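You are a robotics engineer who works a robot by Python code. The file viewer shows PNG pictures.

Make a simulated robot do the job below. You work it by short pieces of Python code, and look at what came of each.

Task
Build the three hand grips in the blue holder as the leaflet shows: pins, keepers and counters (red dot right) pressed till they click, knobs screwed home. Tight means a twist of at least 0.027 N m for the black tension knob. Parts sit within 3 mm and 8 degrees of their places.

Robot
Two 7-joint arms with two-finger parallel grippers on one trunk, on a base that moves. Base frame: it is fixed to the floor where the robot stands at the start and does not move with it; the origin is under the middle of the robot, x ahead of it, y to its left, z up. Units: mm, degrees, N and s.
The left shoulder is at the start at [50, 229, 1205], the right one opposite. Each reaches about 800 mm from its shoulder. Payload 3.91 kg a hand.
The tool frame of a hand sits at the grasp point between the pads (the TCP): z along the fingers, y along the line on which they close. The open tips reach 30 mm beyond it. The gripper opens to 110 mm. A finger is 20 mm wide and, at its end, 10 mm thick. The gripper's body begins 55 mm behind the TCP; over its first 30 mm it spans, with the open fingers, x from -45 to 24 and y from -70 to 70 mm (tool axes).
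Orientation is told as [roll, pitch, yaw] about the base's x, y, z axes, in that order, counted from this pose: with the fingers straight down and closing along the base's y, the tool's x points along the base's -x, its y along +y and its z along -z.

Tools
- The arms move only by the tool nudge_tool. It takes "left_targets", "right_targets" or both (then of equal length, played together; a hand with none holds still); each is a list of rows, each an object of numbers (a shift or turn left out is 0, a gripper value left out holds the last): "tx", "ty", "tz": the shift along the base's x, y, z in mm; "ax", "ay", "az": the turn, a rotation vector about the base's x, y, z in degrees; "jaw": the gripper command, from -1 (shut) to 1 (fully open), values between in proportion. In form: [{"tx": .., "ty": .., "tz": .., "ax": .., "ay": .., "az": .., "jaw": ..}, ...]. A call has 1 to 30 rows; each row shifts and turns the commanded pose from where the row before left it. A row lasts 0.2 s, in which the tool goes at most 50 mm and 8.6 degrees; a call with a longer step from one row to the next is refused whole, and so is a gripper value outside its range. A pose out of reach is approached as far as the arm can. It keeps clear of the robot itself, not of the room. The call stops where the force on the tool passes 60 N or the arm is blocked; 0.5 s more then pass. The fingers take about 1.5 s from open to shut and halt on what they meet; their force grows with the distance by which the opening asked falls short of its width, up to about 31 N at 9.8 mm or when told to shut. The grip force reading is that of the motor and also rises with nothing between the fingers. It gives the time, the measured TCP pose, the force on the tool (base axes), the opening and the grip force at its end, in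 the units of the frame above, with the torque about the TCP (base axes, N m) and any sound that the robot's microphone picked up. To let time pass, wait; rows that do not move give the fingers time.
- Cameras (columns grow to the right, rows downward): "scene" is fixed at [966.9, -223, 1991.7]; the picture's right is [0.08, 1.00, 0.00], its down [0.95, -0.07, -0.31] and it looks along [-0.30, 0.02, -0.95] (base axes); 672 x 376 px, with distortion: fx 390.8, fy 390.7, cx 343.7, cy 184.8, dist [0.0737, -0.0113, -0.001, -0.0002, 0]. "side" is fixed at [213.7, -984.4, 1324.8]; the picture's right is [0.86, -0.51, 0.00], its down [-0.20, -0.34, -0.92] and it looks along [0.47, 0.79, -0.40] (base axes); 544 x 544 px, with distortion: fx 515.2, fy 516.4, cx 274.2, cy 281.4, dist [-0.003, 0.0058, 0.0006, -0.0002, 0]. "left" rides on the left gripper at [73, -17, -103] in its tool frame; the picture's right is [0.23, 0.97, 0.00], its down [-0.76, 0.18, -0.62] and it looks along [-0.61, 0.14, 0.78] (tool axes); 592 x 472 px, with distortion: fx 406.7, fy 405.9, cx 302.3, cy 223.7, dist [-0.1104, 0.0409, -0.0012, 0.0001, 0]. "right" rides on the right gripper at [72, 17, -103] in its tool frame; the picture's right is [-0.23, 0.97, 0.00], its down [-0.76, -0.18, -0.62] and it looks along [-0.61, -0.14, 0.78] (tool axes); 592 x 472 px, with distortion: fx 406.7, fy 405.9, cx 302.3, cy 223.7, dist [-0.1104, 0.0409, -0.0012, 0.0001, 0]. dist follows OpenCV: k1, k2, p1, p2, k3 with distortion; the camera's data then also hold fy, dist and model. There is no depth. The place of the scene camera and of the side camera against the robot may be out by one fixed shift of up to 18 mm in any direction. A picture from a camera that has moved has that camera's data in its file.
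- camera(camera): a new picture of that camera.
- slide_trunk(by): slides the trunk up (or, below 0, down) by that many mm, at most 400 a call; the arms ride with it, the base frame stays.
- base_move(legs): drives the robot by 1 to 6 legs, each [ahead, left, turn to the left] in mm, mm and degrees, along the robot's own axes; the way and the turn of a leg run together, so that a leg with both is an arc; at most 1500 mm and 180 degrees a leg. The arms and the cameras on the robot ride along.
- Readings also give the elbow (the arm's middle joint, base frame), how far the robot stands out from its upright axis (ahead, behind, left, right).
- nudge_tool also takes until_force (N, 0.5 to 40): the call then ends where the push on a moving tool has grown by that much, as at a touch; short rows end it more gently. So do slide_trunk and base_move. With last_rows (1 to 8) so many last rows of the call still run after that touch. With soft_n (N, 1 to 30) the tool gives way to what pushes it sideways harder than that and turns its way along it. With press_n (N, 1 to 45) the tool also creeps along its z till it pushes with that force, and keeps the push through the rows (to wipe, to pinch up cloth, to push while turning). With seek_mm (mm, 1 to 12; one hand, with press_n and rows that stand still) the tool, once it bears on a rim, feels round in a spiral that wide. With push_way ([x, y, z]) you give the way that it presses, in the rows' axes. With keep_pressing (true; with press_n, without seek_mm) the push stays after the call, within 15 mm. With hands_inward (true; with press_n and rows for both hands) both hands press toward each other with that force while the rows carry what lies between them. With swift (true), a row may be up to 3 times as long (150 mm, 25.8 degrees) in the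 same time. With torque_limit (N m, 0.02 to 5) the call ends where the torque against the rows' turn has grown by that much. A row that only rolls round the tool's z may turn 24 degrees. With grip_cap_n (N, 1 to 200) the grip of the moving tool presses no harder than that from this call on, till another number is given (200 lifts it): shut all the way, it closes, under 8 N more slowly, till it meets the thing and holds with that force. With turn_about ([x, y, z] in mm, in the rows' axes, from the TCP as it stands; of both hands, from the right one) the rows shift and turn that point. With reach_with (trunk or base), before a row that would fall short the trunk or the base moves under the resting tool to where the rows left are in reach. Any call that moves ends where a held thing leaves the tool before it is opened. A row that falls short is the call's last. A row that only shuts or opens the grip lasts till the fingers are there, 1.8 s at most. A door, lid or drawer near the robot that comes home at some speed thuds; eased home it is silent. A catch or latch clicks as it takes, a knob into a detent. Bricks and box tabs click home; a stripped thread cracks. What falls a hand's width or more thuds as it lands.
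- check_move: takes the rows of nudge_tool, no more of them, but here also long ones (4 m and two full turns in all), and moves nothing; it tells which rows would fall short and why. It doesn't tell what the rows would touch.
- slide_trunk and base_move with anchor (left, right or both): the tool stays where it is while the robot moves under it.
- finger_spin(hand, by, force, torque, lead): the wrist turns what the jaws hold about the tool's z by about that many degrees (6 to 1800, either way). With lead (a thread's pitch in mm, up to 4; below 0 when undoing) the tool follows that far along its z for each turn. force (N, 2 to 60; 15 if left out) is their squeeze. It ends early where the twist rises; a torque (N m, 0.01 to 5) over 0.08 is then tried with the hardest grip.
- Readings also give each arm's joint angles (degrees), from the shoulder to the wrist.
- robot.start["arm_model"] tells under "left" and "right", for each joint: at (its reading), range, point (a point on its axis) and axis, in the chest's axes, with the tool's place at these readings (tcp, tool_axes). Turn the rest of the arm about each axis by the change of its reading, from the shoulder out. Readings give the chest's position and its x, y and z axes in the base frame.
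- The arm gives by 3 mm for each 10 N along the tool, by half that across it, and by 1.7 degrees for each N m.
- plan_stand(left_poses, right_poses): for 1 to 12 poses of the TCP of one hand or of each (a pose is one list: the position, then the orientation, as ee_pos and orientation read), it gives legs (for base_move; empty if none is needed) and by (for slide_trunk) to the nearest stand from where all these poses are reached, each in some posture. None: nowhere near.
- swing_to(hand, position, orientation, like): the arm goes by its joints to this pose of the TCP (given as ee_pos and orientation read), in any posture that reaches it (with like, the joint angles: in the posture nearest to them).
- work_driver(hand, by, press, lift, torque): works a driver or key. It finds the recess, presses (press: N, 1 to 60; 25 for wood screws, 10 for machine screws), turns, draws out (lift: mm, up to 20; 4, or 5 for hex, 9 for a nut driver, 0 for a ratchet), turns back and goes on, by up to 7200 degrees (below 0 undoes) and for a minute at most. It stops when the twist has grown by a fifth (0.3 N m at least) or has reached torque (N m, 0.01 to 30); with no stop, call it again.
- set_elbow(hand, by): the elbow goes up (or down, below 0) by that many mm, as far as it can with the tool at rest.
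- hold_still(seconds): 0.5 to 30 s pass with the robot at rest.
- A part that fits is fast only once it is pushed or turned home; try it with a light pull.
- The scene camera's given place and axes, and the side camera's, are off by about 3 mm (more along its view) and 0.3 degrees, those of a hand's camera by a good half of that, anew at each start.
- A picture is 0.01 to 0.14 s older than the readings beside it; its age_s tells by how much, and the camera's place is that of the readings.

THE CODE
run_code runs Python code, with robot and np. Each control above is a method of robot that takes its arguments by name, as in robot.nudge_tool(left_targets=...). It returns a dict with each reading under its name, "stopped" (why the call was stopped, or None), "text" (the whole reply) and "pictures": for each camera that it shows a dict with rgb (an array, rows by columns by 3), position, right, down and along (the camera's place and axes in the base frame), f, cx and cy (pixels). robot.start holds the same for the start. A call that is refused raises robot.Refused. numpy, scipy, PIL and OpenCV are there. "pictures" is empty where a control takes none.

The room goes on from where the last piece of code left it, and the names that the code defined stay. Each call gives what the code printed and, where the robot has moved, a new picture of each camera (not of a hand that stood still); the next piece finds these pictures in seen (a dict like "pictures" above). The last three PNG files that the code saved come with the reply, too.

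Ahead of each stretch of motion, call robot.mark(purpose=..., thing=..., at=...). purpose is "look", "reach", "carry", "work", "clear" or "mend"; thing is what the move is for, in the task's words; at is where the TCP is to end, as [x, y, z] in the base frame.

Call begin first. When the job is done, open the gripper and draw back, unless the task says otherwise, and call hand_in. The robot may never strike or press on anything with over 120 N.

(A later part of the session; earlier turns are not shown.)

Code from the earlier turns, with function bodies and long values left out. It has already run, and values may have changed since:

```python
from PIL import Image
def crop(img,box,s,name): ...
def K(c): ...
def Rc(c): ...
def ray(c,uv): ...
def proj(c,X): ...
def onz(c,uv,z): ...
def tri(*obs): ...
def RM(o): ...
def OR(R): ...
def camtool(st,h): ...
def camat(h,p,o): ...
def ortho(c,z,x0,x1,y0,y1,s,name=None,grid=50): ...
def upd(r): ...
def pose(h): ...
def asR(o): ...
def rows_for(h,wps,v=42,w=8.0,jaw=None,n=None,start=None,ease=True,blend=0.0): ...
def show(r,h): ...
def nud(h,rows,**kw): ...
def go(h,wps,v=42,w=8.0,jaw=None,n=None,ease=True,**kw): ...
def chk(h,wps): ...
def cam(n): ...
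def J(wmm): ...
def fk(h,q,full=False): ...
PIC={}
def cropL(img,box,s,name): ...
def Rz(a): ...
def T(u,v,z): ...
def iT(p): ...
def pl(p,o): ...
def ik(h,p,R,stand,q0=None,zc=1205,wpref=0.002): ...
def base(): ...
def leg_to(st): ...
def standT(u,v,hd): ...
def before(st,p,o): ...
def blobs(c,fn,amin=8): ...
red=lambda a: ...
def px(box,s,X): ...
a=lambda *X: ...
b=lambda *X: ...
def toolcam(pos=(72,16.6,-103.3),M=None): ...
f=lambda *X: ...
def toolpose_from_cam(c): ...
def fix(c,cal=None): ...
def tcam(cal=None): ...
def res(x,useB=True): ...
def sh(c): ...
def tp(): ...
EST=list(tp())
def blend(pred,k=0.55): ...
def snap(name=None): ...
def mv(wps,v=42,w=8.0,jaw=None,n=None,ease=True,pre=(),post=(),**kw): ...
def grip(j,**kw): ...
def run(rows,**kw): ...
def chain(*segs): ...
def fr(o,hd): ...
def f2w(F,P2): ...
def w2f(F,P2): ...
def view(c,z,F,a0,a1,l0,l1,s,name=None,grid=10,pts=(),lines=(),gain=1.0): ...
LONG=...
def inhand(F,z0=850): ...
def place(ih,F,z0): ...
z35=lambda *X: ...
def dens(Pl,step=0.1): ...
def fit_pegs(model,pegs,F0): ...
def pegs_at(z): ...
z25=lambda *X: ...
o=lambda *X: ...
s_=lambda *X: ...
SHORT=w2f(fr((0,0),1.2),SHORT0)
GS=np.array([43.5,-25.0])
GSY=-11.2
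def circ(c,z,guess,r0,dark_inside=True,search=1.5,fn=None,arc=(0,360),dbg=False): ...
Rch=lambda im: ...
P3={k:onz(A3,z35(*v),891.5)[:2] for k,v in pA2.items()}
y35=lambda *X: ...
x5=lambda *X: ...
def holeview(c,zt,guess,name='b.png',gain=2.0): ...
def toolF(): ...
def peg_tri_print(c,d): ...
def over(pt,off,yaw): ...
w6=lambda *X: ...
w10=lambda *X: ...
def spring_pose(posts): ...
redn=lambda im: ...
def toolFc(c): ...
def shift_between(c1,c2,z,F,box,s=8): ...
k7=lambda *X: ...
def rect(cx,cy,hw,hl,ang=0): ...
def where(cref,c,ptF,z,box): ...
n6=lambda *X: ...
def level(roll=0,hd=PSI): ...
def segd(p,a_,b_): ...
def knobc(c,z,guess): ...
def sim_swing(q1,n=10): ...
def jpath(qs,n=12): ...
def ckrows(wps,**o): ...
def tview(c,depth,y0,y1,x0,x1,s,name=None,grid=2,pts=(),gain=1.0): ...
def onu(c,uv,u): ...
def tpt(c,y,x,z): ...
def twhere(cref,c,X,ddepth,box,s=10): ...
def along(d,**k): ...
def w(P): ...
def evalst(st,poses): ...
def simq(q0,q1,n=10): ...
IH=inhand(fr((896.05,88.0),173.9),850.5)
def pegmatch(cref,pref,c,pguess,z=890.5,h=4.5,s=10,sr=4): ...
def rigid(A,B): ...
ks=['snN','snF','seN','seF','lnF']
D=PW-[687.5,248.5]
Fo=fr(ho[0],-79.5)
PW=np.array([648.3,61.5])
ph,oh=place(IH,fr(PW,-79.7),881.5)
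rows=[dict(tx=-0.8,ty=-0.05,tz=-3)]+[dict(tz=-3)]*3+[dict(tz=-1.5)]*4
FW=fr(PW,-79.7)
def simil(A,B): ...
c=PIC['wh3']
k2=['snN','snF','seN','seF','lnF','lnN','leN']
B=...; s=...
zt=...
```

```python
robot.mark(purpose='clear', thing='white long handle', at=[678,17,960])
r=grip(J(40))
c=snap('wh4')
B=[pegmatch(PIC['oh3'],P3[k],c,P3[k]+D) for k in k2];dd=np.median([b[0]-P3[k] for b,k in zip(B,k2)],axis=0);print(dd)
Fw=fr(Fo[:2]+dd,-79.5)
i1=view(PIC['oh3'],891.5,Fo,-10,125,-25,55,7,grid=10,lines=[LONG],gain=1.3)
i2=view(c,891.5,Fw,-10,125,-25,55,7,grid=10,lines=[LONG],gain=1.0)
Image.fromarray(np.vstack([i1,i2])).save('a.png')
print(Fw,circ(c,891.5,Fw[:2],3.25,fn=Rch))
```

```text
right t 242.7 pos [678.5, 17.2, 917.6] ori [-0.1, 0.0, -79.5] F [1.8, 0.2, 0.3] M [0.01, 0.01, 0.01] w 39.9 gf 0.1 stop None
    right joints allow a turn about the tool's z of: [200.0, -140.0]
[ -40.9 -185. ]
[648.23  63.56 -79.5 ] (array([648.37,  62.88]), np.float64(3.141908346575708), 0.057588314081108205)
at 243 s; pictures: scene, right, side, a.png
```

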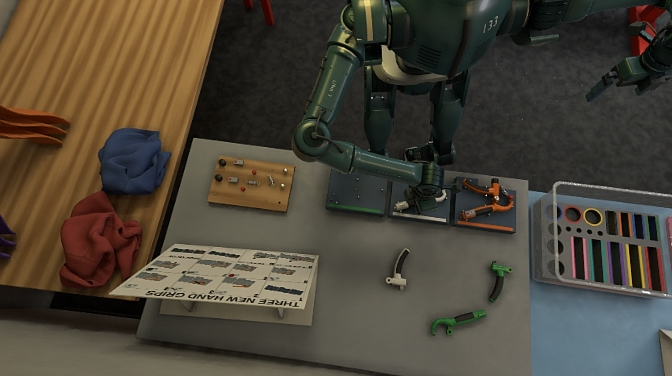

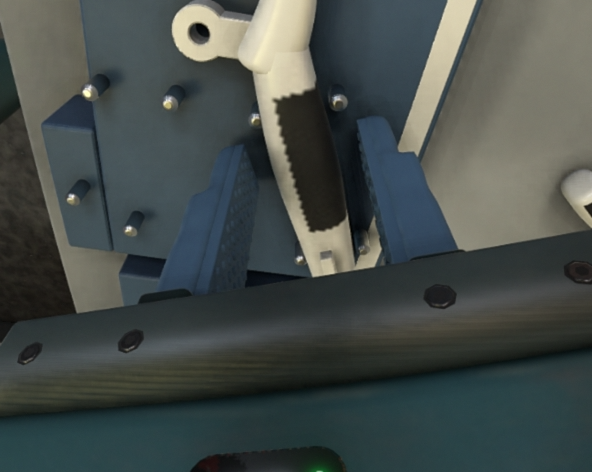

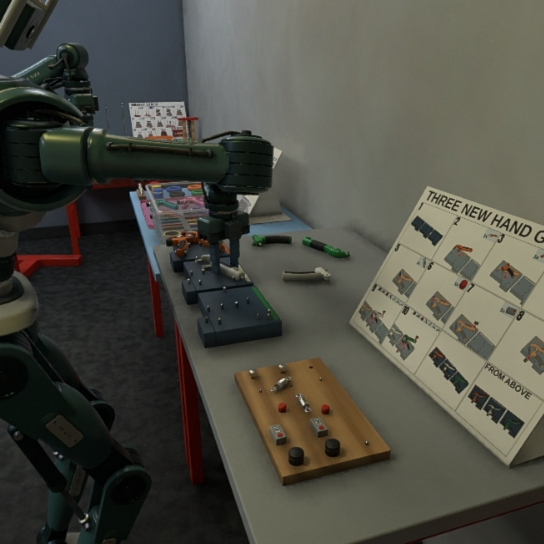

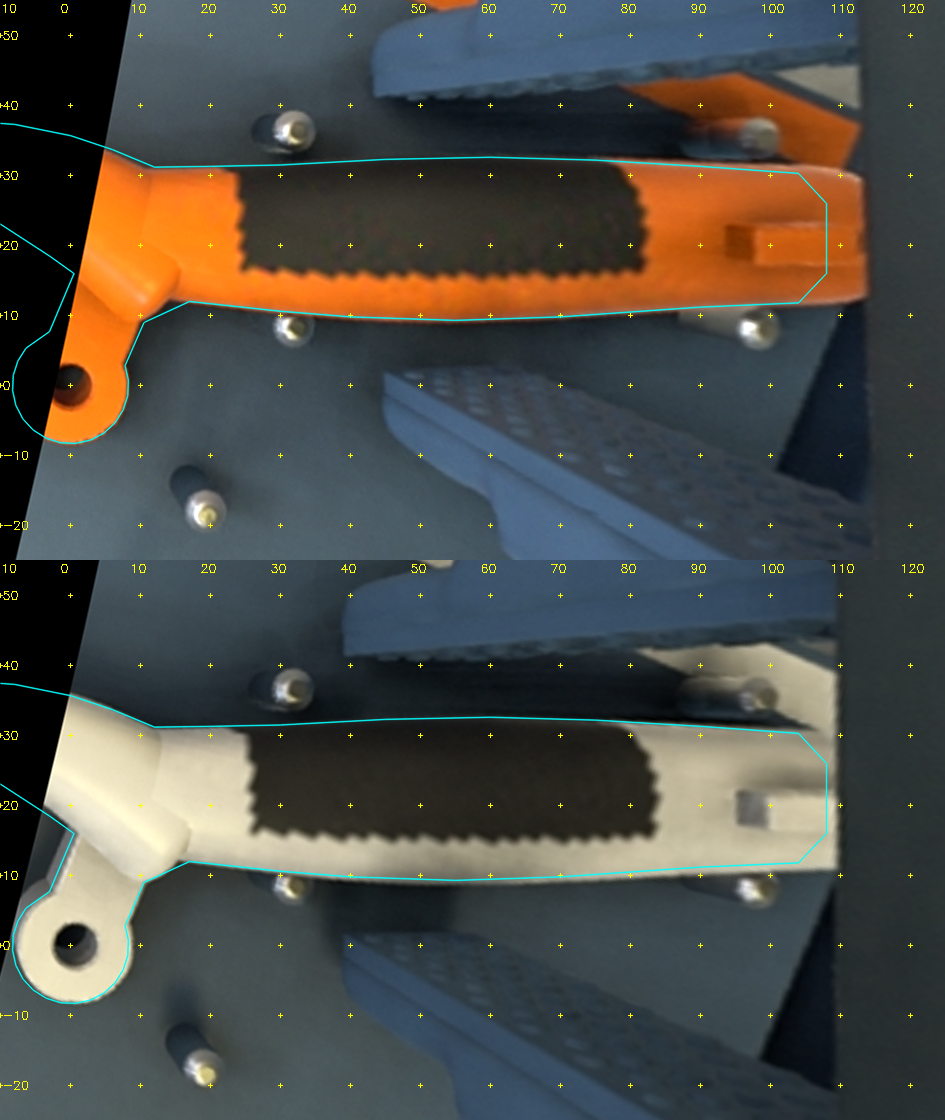

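```python
PW=np.array([648.37,62.88]);DW=dd.copy()
FWS=fr((890.5,-81),171)
g=f2w(FWS,GS);print(g)
robot.mark(purpose='reach', thing='white short handle', at=[float(g[0]),float(g[1]),883.5])
p0=EST[0].copy()
r=mv([(p0+[0,0,28],None),(p0+[25,-10,52],[0,0,-92]),(np.r_[g+[0,0],950],[0,0,168]),(np.r_[g+[8,-3],925],[0,0,160])],jaw=J(42))
c=snap('ws0')
view(c,860.5,FWS,-30,110,-70,20,7,'a.png',grid=10,lines=[SHORT],gain=1.0)
```

```text
[851.45 -49.5 ]
right t 246.5 pos [860.2, -53.9, 925.9] ori [-0.1, 0.1, 159.5] F [-0.1, -0.6, 1.4] M [0.01, 0.01, -0.03] w 41.7 gf 0.0 stop None
    right joints allow a turn about the tool's z of: [110.0, -220.0]
    est [859.73 -53.25 925.68] [ -0.06   0.04 159.76] err [ 0.28 -0.74  0.68] q [84.8, 21.5, -98.4, 54.2, -88.0, 78.7, 56.0]
at 247 s; pictures: scene, right, side, a.png
```

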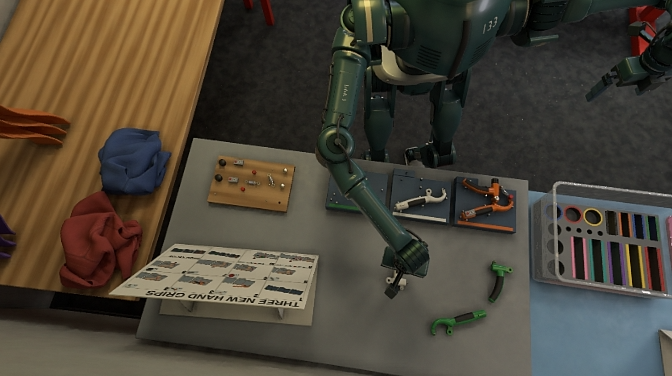

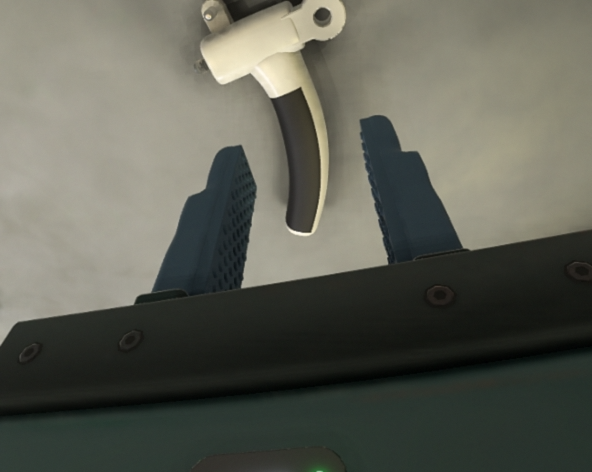

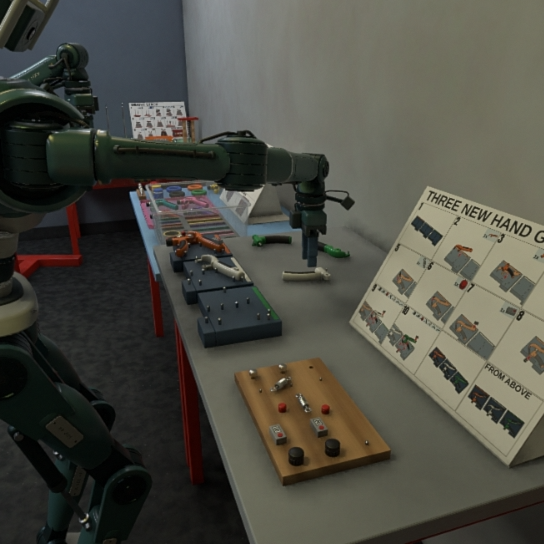

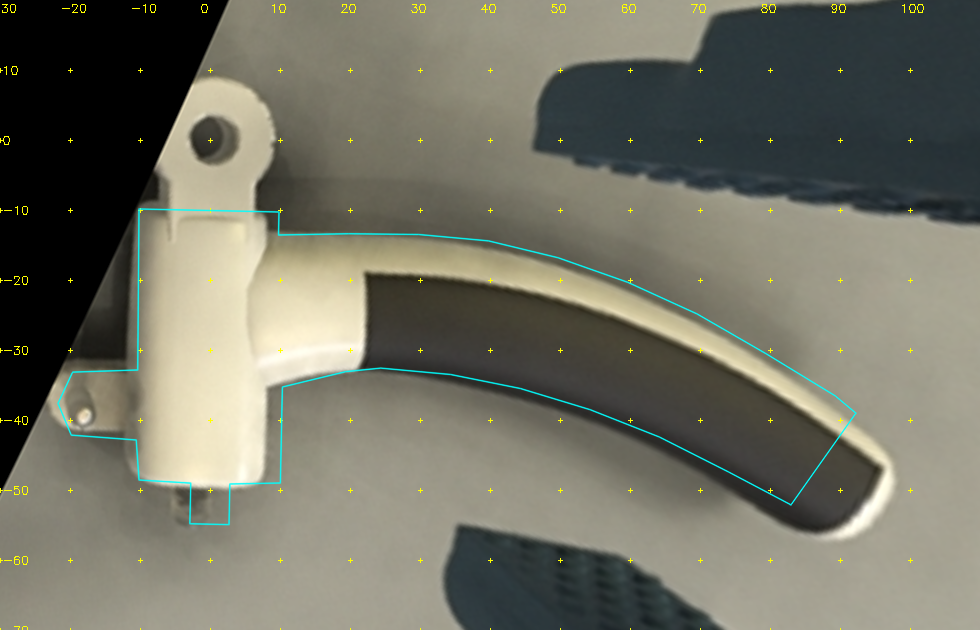

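```python
c=PIC['ws0']
h=circ(c,869,FWS[:2],3.25,fn=Rch);print(h)
F=fr(h[0],170.0)
i1=view(c,860.5,F,-30,110,-70,15,7,grid=10,lines=[SHORT],gain=1.0)
co=PIC['os2'];print(co['tp'][0],OR(co['tp'][1]))
Image.fromarray(i1).save('a.png');Image.fromarray(np.hstack([PIC['os1']['rgb'],co['rgb']])).save('b.png')
```

```text
(array([891.48, -81.5 ]), np.float64(3.3309430843529277), 0.05738310829310578)
[ 806.04 -164.06  883.26] [-0.12  0.01 95.48]
at 247 s; pictures: a.png, b.png
```

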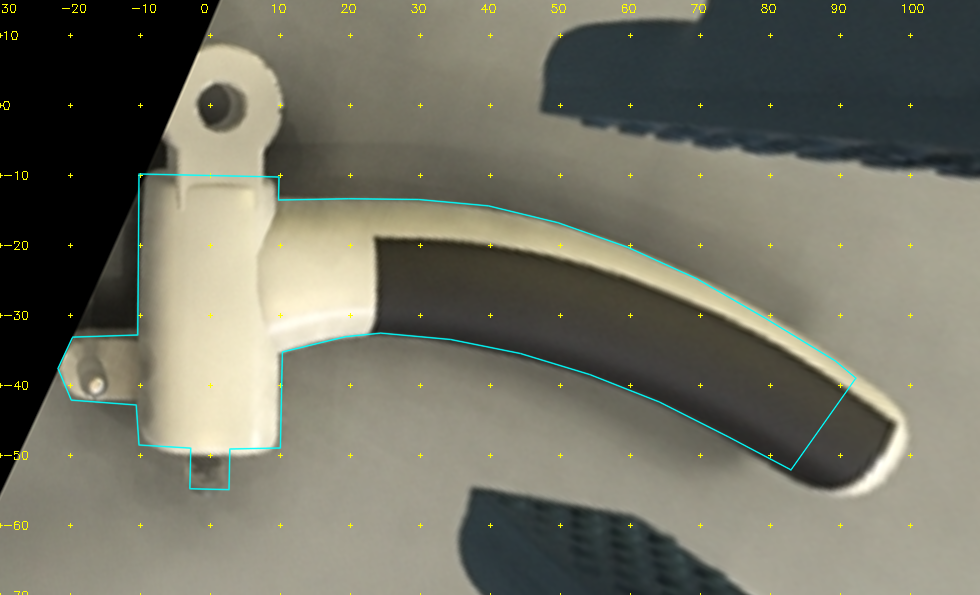

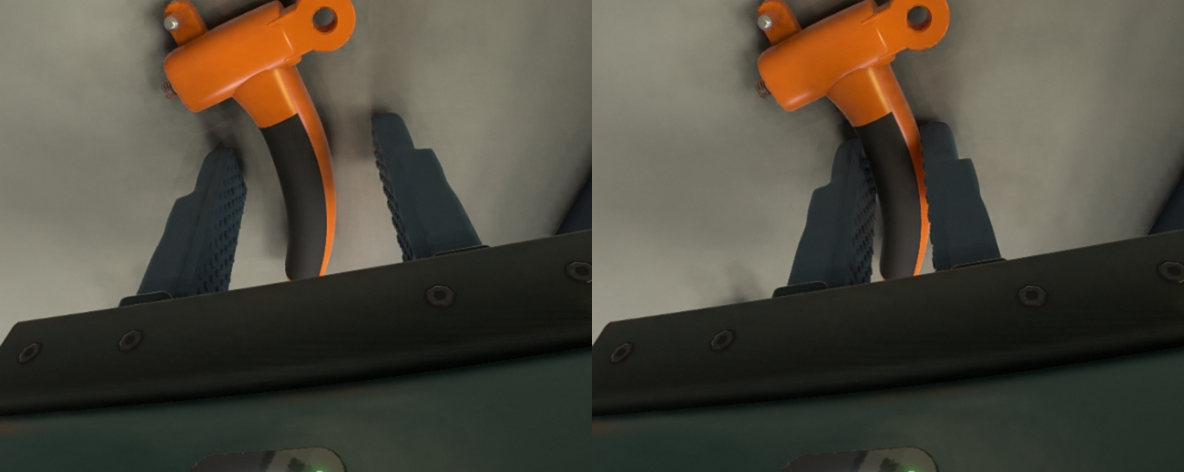

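```python
FWS=fr((891.5,-81.5),169.8);g=f2w(FWS,GS);yw=169.8+GSY
r=mv([(np.r_[g,903],[0,0,yw]),(np.r_[g,883.5],[0,0,yw])],v=20,jaw=J(36))
c=snap('ws1')
h=circ(c,869,FWS[:2],3.25,fn=Rch);print(h,w2f(toolFc(c),h[0]))
co=PIC['os2'];ho=circ(co,869,onz(co,[327,17],869),3.25,fn=Rch);print(ho,w2f(toolFc(co),ho[0]))
if np.linalg.norm(h[0]-FWS[:2])<2.5 and h[2]<0.15:
    r=grip(-1);c=snap('ws2');h=circ(c,869,h[0],3.25,fn=Rch);print(h,w2f(toolFc(c),h[0]))
    yc=OR(c['tp'][1])[2];yo=OR(co['tp'][1])[2]
    i1=view(co,860.5,fr(ho[0],yo-GSY),-30,110,-60,15,7,grid=10,lines=[SHORT],gain=1.0)
    i2=view(c,860.5,fr(h[0],yc-GSY),-30,110,-60,15,7,grid=10,lines=[SHORT],gain=1.0)
    Image.fromarray(np.vstack([i1,i2])).save('a.png')
```

```text
right t 247.6 pos [851.9, -48.6, 884.1] ori [0.1, 0.1, 158.7] F [-0.9, 0.0, -0.6] M [-0.02, -0.01, 0.02] w 36.0 gf 0.1 stop None
    right joints allow a turn about the tool's z of: [110.0, -220.0]
    est [852.41 -49.16 884.06] [  0.02   0.   158.63] err [-0.7   0.03  0.56] q [80.8, 20.5, -99.3, 53.2, -89.5, 74.8, 57.4]
(array([891.35, -82.34]), np.float64(3.3079189824098316), 0.08194130234430919) [16.71 48.35]
(array([ 793.85, -212.86]), np.float64(3.287302772648813), 0.05770739040580097) [16.79 47.41]
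right t 248.4 pos [851.9, -48.9, 884.1] ori [0.1, 0.1, 158.7] F [-1.6, -0.7, 0.3] M [0.0, 0.02, 0.02] w 19.3 gf 30.7 stop None
    right joints allow a turn about the tool's z of: [110.0, -220.0]
(array([891.6 , -82.08]), np.float64(3.2581565464391686), 0.09782188694093641) [16.12 48.74]
at 248 s; pictures: scene, right, side, a.png
```

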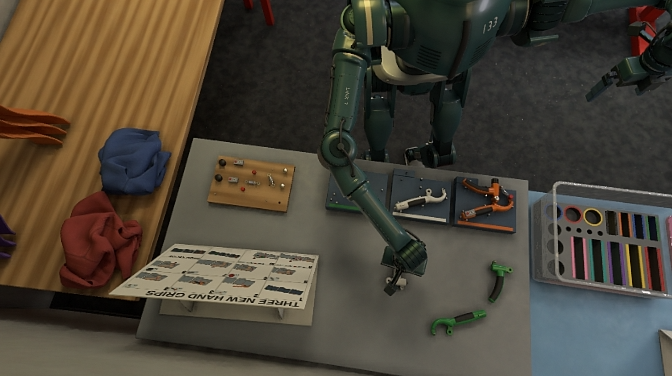

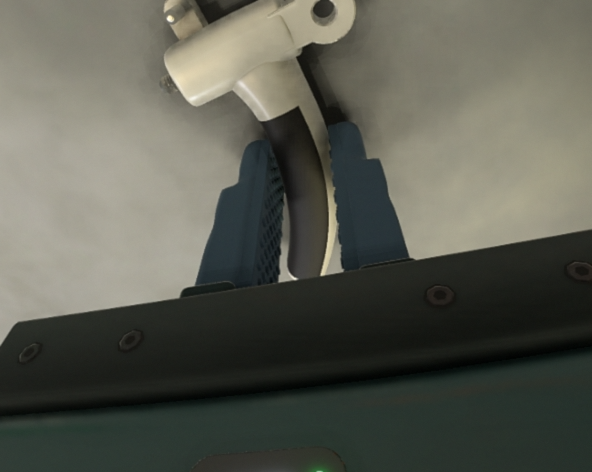

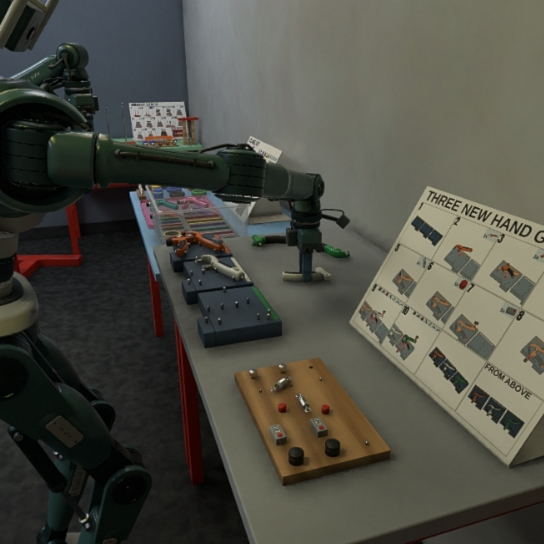

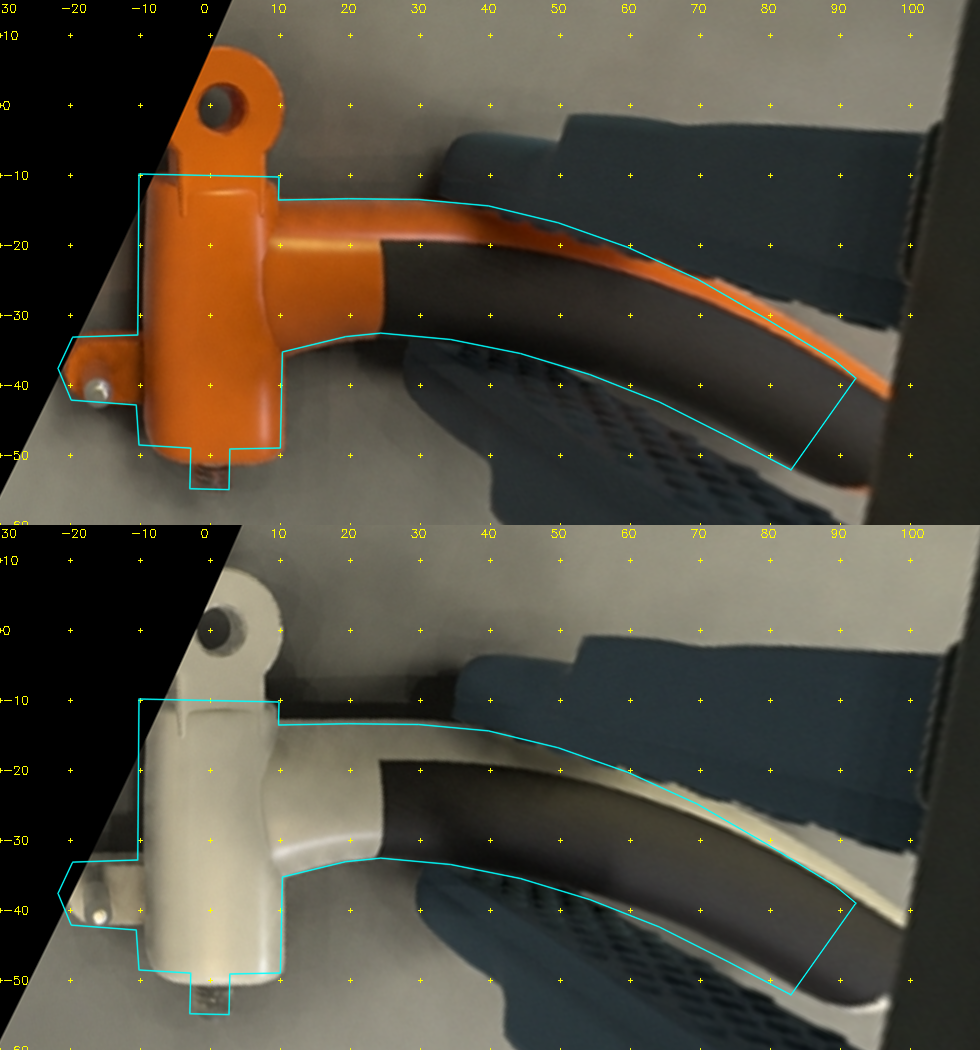

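```python
for k in ['oh4','oh5','oh6','oh7','oh8','oh9','oh10']: print(k,PIC[k]['tp'][0],OR(PIC[k]['tp'][1]))
c=PIC['ws2'];h=circ(c,867.8,h[0],3.25,fn=Rch);print(h,w2f(toolFc(c),h[0]))
IS=inhand(fr(h[0],OR(EST[1])[2]-GSY+0.7),849.3);print(IS)
Image.fromarray(np.hstack([PIC['oh9']['rgb'],PIC['oh10']['rgb']])).save('b.png')
co=PIC['oh10'];ho=circ(co,900,(687.5,248.5),3.25,fn=Rch);print(ho)
B=[pegmatch(PIC['oh3'],P3[k],co,P3[k]) for k in ks];print([(np.round(b[0]-P3[k],2),b[1]) for b,k in zip(B,ks)])
view(co,891.5,fr(ho[0],-102.1),-30,110,-65,15,7,'a.png',grid=10,lines=[SHORT],gain=1.3)
```

```text
oh4 [744.11 129.58 985.21] [  -0.01    0.11 -130.07]
oh5 [654.36 212.94 942.59] [   0.12    0.1  -113.68]
oh6 [653.51 210.06 918.85] [  -0.16   -0.15 -113.61]
oh7 [653.64 210.63 915.38] [   0.15    0.02 -113.25]
oh8 [653.9  210.28 916.56] [   0.1     0.04 -113.28]
oh9 [654.49 210.65 916.47] [   0.11    0.06 -113.34]
oh10 [690.22 225.1  979.93] [   0.07   -0.21 -149.94]
(array([891.4 , -82.02]), np.float64(3.298516802328352), 0.09232273096681443) [16.15 48.53]
{'off': array([ 44.16, -25.81]), 'dyaw': np.float64(-11.899999999999977), 'dz': np.float64(34.97388267621682), 'tilt': array([0.02, 0.01])}
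(array([687.58, 248.06]), np.float64(3.223577401476519), 0.05762450062697155)
[(array([4. , 1.2]), 0.42), (array([-1.5, -0.4]), 0.88), (array([-2.4, -0.4]), 0.82), (array([ 3.9, -0.5]), 0.39), (array([-1.6, -0.2]), 0.89)]
at 248 s; pictures: b.png, a.png
```

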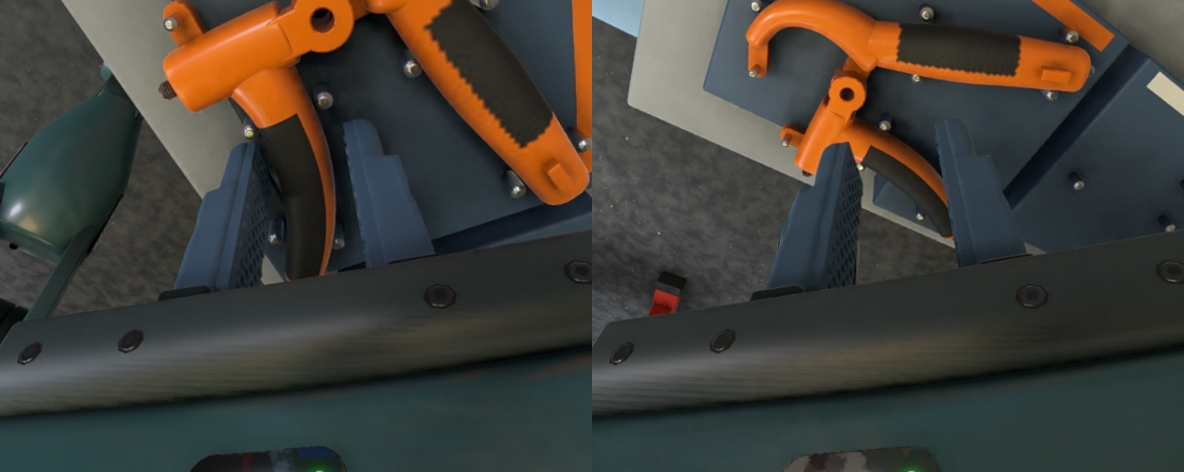

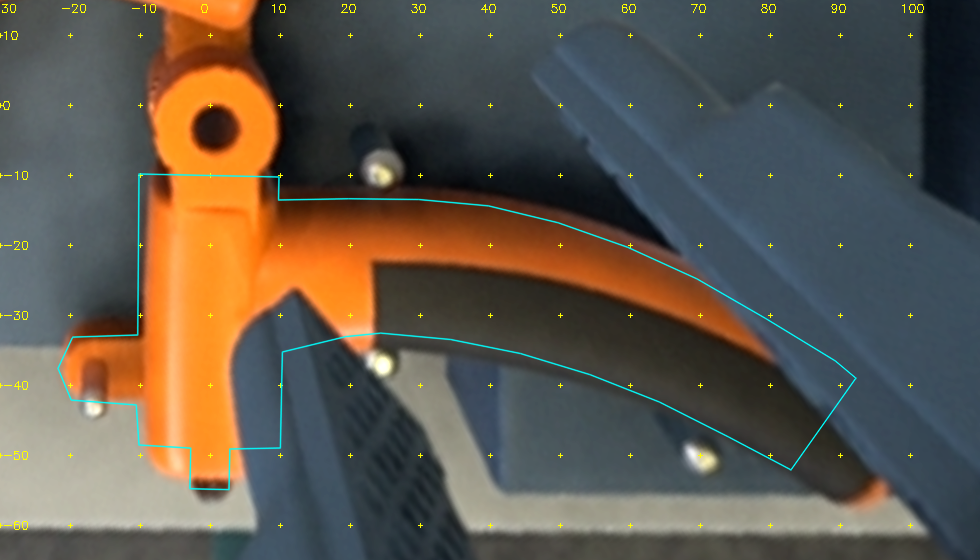

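```python
ph,oh=place(IS,fr(PW,-102.2),882.7);print(ph,oh)
robot.mark(purpose='carry', thing='white short handle', at=[float(x) for x in ph])
p0=EST[0].copy()
r=mv([(p0+[0,0,30],None),(p0+[-30,10,75],[0,0,170]),(np.r_[ph[:2]+[14,-4],962],[0,0,-120]),(np.r_[ph[:2],936],oh)])
c=snap('wh5')
k3=['snN','snF','lnN','lnF','leN','seN','seF']
B=[pegmatch(PIC['oh5'],P3[k],c,P3[k]+DW) for k in k3];print([(k,np.round(b[0]-P3[k],2),b[1]) for b,k in zip(B,k3)])
zt=900+EST[0][2]-ph[2]+1.2
print(circ(c,zt,PW,3.25,fn=Rch))
Image.fromarray(np.hstack([PIC['oh5']['rgb'],c['rgb']])).save('b.png')
view(c,891.5,fr(PW,-102.2),-30,110,-65,45,7,'a.png',grid=10,lines=[SHORT,w2f(fr(PW,-102.2),f2w(fr(PW,-79.6),LONG))],gain=1.0)
```

```text
[613.82  25.17 917.67] [0, 0, np.float64(-114.09999999999998)]
right t 251.5 pos [615.3, 24.1, 936.7] ori [-0.1, -0.3, -114.1] F [0.2, -0.2, 0.2] M [0.0, 0.04, -0.03] w 19.3 gf 31.5 stop None
    right joints allow a turn about the tool's z of: [150.0, -190.0]
    est [614.07  24.83 936.68] [  -0.14   -0.16 -114.13] err [ 0.25 -0.34  0.68] q [87.2, 33.2, -102.4, 117.5, -98.4, 78.9, 22.2]
[('snN', array([ -36.9, -188.8]), 0.74), ('snF', array([ -40.7, -184.1]), 0.94), ('lnN', array([ -41.1, -183.8]), 0.84), ('lnF', array([ -38.6, -189. ]), 0.88), ('leN', array([ -41.7, -184.3]), 0.66), ('seN', array([ -37.8, -184.7]), 0.77), ('seF', array([ -40.2, -182.5]), 0.47)]
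(array([648.94,  62.88]), np.float64(3.26206638243771), 0.049071314791439447)
at 251 s; pictures: scene, right, side, b.png, a.png
```

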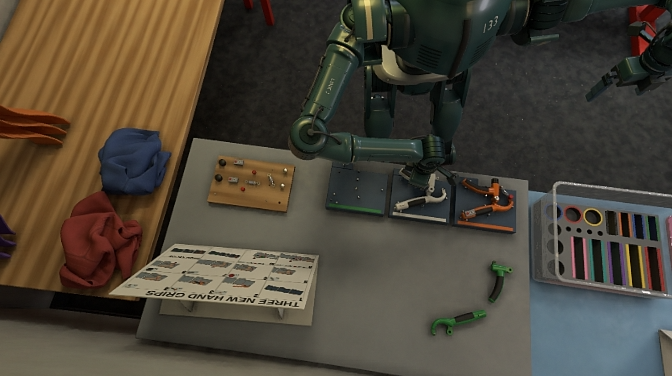

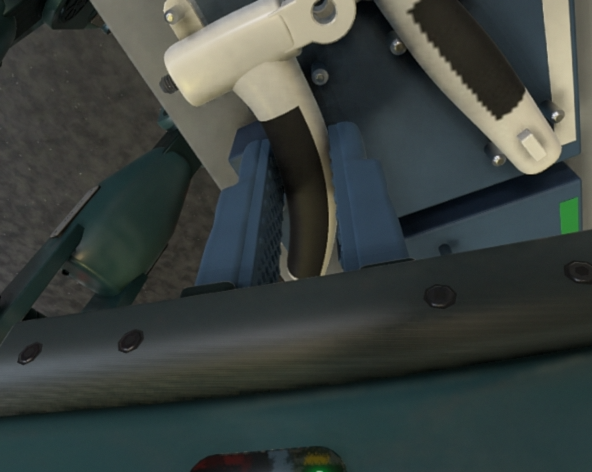

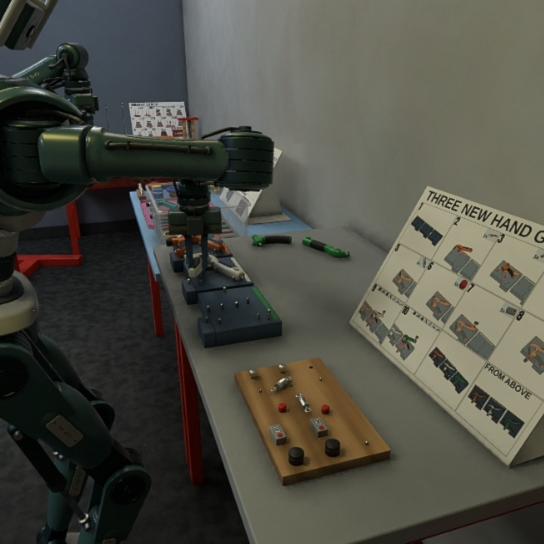

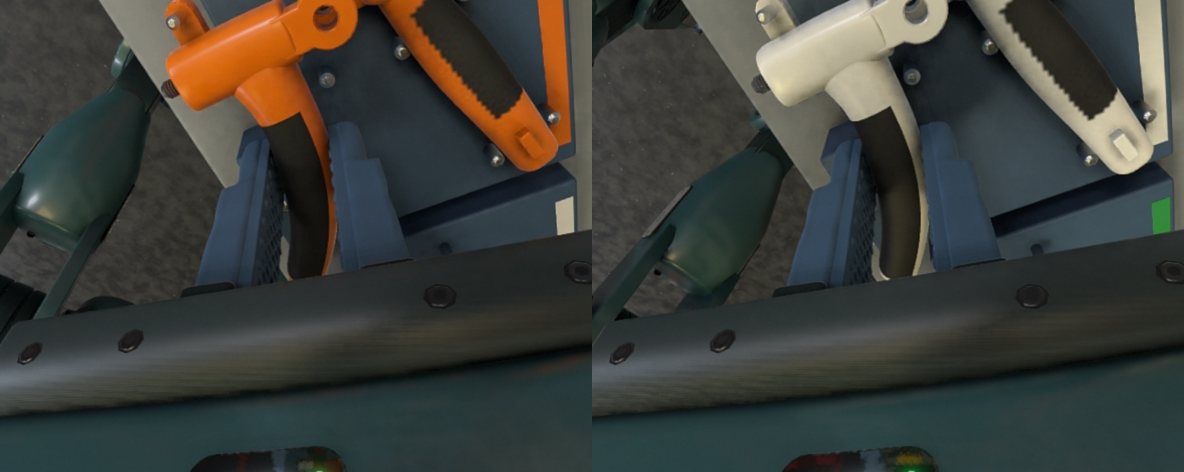

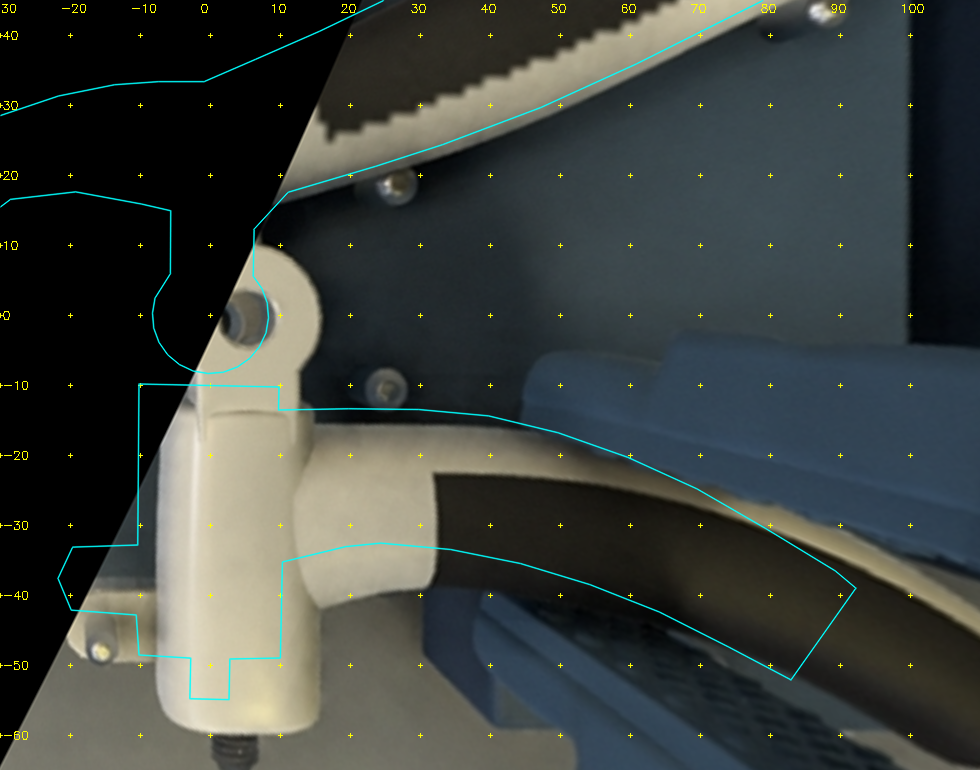

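```python
c=PIC['wh5']
for z in (889.5,890.5,891.5):
    B=[pegmatch(PIC['wh4'],P3[k]+DW,c,P3[k]+DW,z=z,h=3.5) for k in ['snF','lnN','leN']];print(z,[(np.round(b[0]-P3[k]-DW,2),b[1]) for b,k in zip(B,['snF','lnN','leN'])])
zt=EST[0][2]-IS['dz']+18.5;print(zt);hu=circ(c,zt,PW,3.25,fn=Rch);print(hu)
view(c,891.5,fr(PW,-102.2),-8,12,-8,8,50,'a.png',grid=2,pts=[(0,0,3.2)],gain=2.0)
```

```text
889.5 [(array([ 0.5, -1.5]), 0.69), (array([-0.8, -0.6]), 0.82), (array([-0.8, -0.6]), 0.9)]
890.5 [(array([ 0.3, -1.6]), 0.66), (array([-0.9, -0.7]), 0.81), (array([-0.9, -0.7]), 0.89)]
891.5 [(array([ 0. , -1.9]), 0.63), (array([-1.1, -0.8]), 0.81), (array([-1. , -0.8]), 0.88)]
920.2039213377143
(array([648.94,  62.88]), np.float64(3.26206638243771), 0.049071314791439447)
at 251 s; pictures: a.png
```

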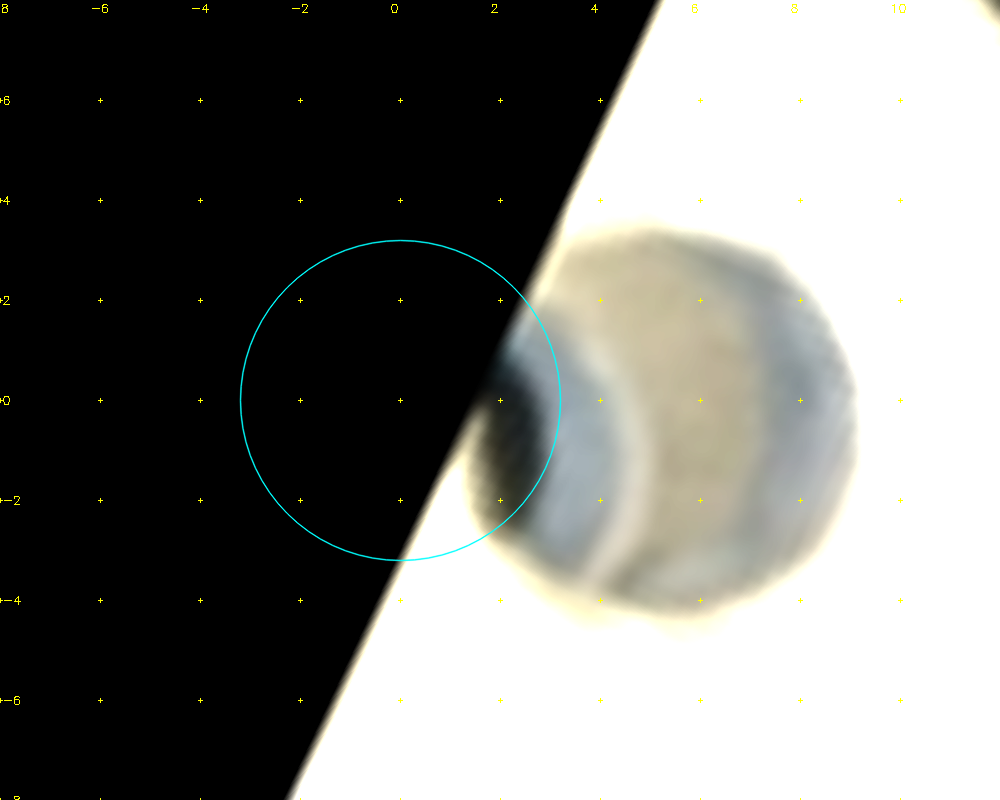

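```python
r=run([dict(tx=-1.7,ty=-0.8,tz=-4),dict(tz=-5),dict(tz=-3)],until_force=4)
c=snap('wh6')
zt=EST[0][2]-IS['dz']+18.5;hu=circ(c,zt,PW,3.25,fn=Rch);print(zt,hu)
B=[pegmatch(PIC['wh4'],P3[k]+DW,c,P3[k]+DW,h=3.5) for k in ['snF','lnN','leN']];print([(np.round(b[0]-P3[k]-DW,2),b[1]) for b,k in zip(B,['snF','lnN','leN'])])
view(c,892,fr(hu[0],-102.2),-8,12,-8,8,50,'a.png',grid=2,pts=[(0,0,3.2)],gain=1.6)
view(c,zt-8.5,fr(hu[0],-102.2),-30,110,-65,25,7,'b.png',grid=10,lines=[SHORT],pts=[(*w2f(fr(hu[0],-102.2),P3[k]+DW+[-1,-0.7]),2.7) for k in ['snN','snF','seN','seF']])
```

```text
right t 252.4 pos [613.1, 24.0, 924.1] ori [0.2, -0.1, -114.3] F [-0.5, -0.6, -0.4] M [0.0, 0.02, -0.01] w 19.3 gf 31.7 stop None
    right joints allow a turn about the tool's z of: [150.0, -190.0]
    est [613.04  24.18 924.58] [   0.05   -0.15 -114.19] err [ 0.67  0.15 -0.1 ] q [85.8, 33.0, -103.5, 117.4, -100.8, 77.9, 22.9]
908.1051418425504 (array([647.98,  61.99]), np.float64(3.1217333944590067), 0.0026641221576819696)
[(array([-1.1, -1.2]), 0.72), (array([-1. , -0.9]), 0.81), (array([-1., -1.]), 0.86)]
at 252 s; pictures: scene, right, side, a.png, b.png
```

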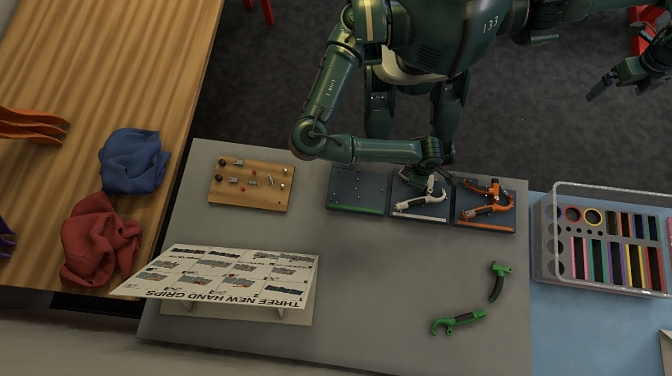

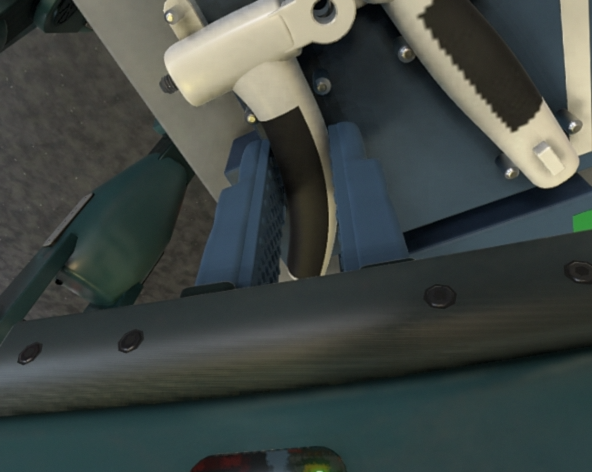

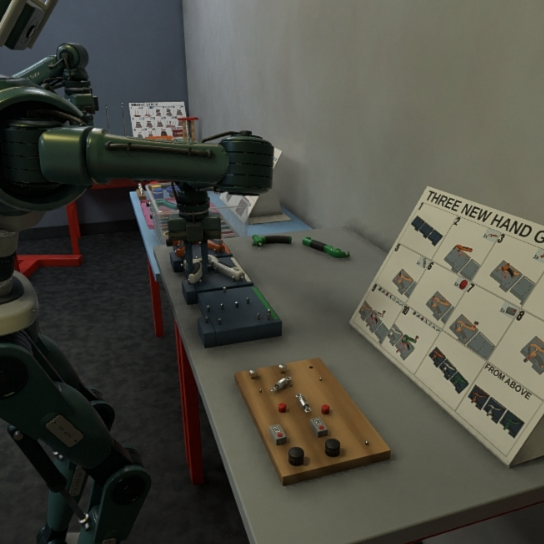

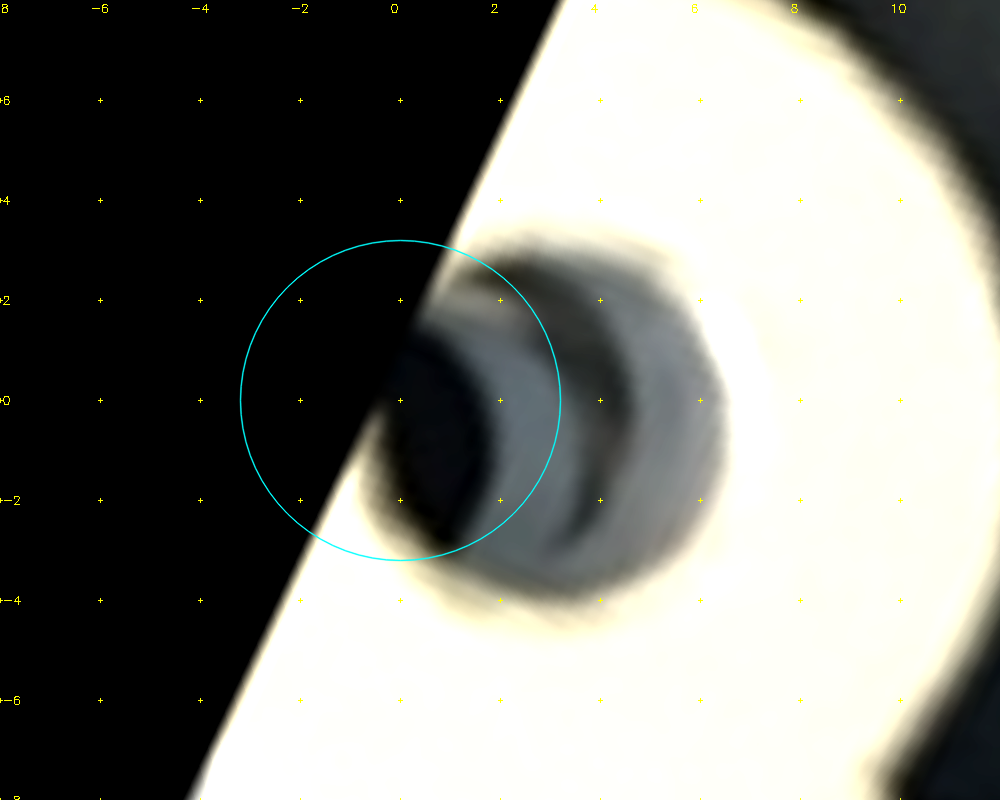

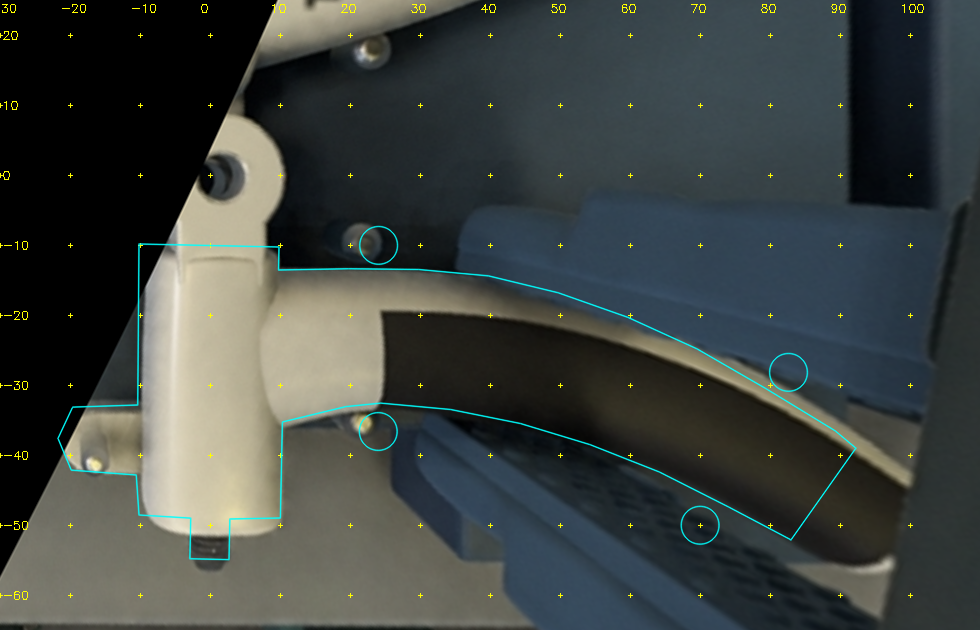

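```python
r=run([dict(tx=-1.1,ty=-0.05,tz=-1.5)]+[dict(tz=-1.5)]*6,until_force=4)
c=snap('wh7')
zt=EST[0][2]-IS['dz']+18.5;print(zt)
hu=holeview(c,zt,PW+[-1.3,-0.9],'a.png',gain=1.6)
```

```text
right t 254.4 pos [613.9, 23.7, 916.4] ori [0.4, 0.2, -114.1] F [0.5, -0.1, -0.3] M [0.02, 0.0, 0.0] w 19.3 gf 30.7 stop stopped in row 7 (right hand): the force on the tool changed by as much as was asked; the commanded pose now lies on the row's line, as far along as the tool got
    right joints allow a turn about the tool's z of: [150.0, -190.0] | stopped in row 7 (right hand): the force on the tool changed by as much as was asked; the commanded pose now lies on the row's line, as far along as the tool got
    est [613.21  23.95 916.3 ] [   0.36    0.14 -114.2 ] err [ 1.28 -0.18  2.22] q [86.6, 32.7, -105.2, 117.5, -101.1, 76.3, 23.4]
899.8297276399715
899.8297276399715 (array([648.26,  61.73]), np.float64(3.125621244361199), 0.0060778733091333415)
at 254 s; pictures: scene, right, side, a.png
```

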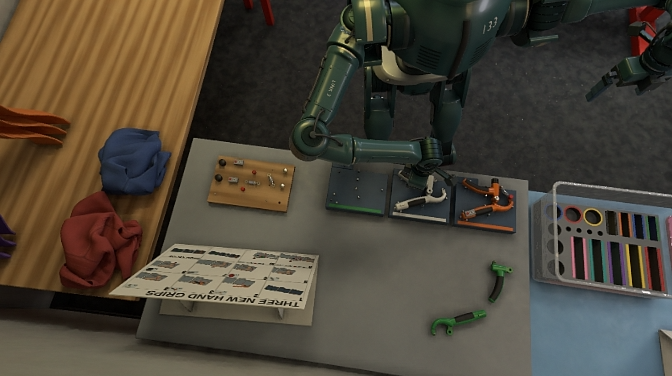

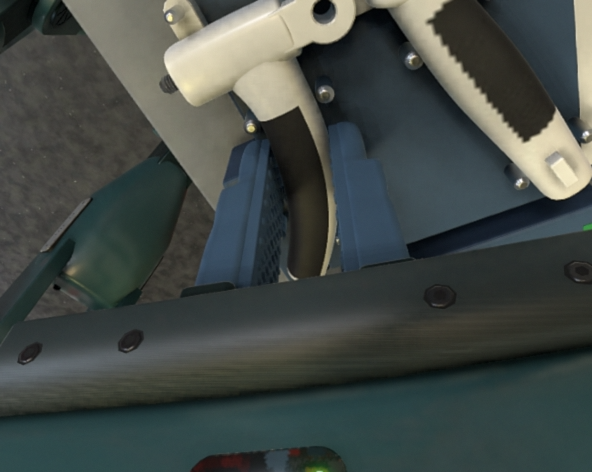

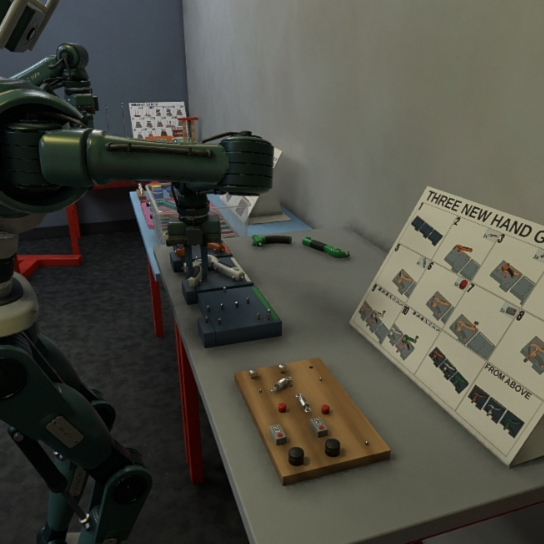

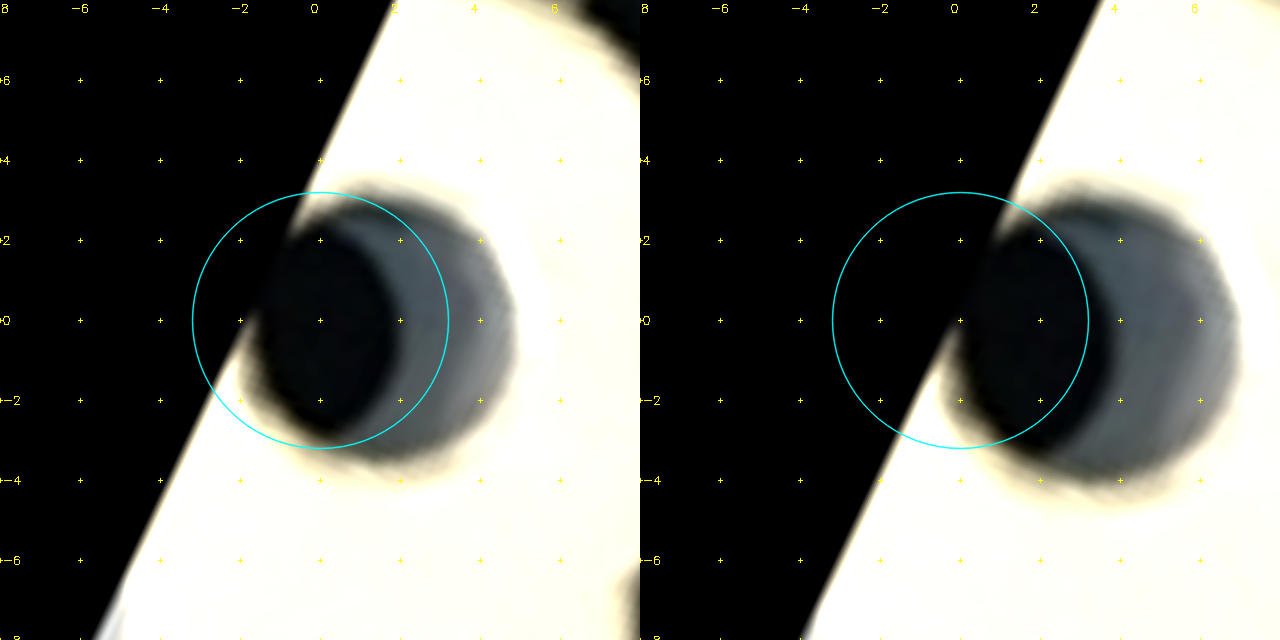

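```python
holeview(PIC['oh9'],900.8,(688.5,248.6),'b.png',gain=3.0)
c=PIC['wh7'];Fh=fr(hu,-102.2)
view(c,891.5,Fh,-30,110,-65,25,7,'a.png',grid=10,lines=[SHORT])
B=[pegmatch(PIC['oh9'],P3[k],c,P3[k]+DW,h=3.5) for k in ['snN','snF','lnN','leN']];print([(np.round(b[0]-P3[k],2),b[1]) for b,k in zip(B,['snN','snF','lnN','leN'])])
```

```text
900.8 (array([687.34, 247.55]), np.float64(3.17366934793475), 0.048382696589931884)
[(array([ -38.9, -185.3]), 0.92), (array([ -39.4, -185.4]), 0.98), (array([ -39.6, -185.4]), 0.82), (array([ -40.2, -185.3]), 0.55)]
at 254 s; pictures: b.png, a.png
```

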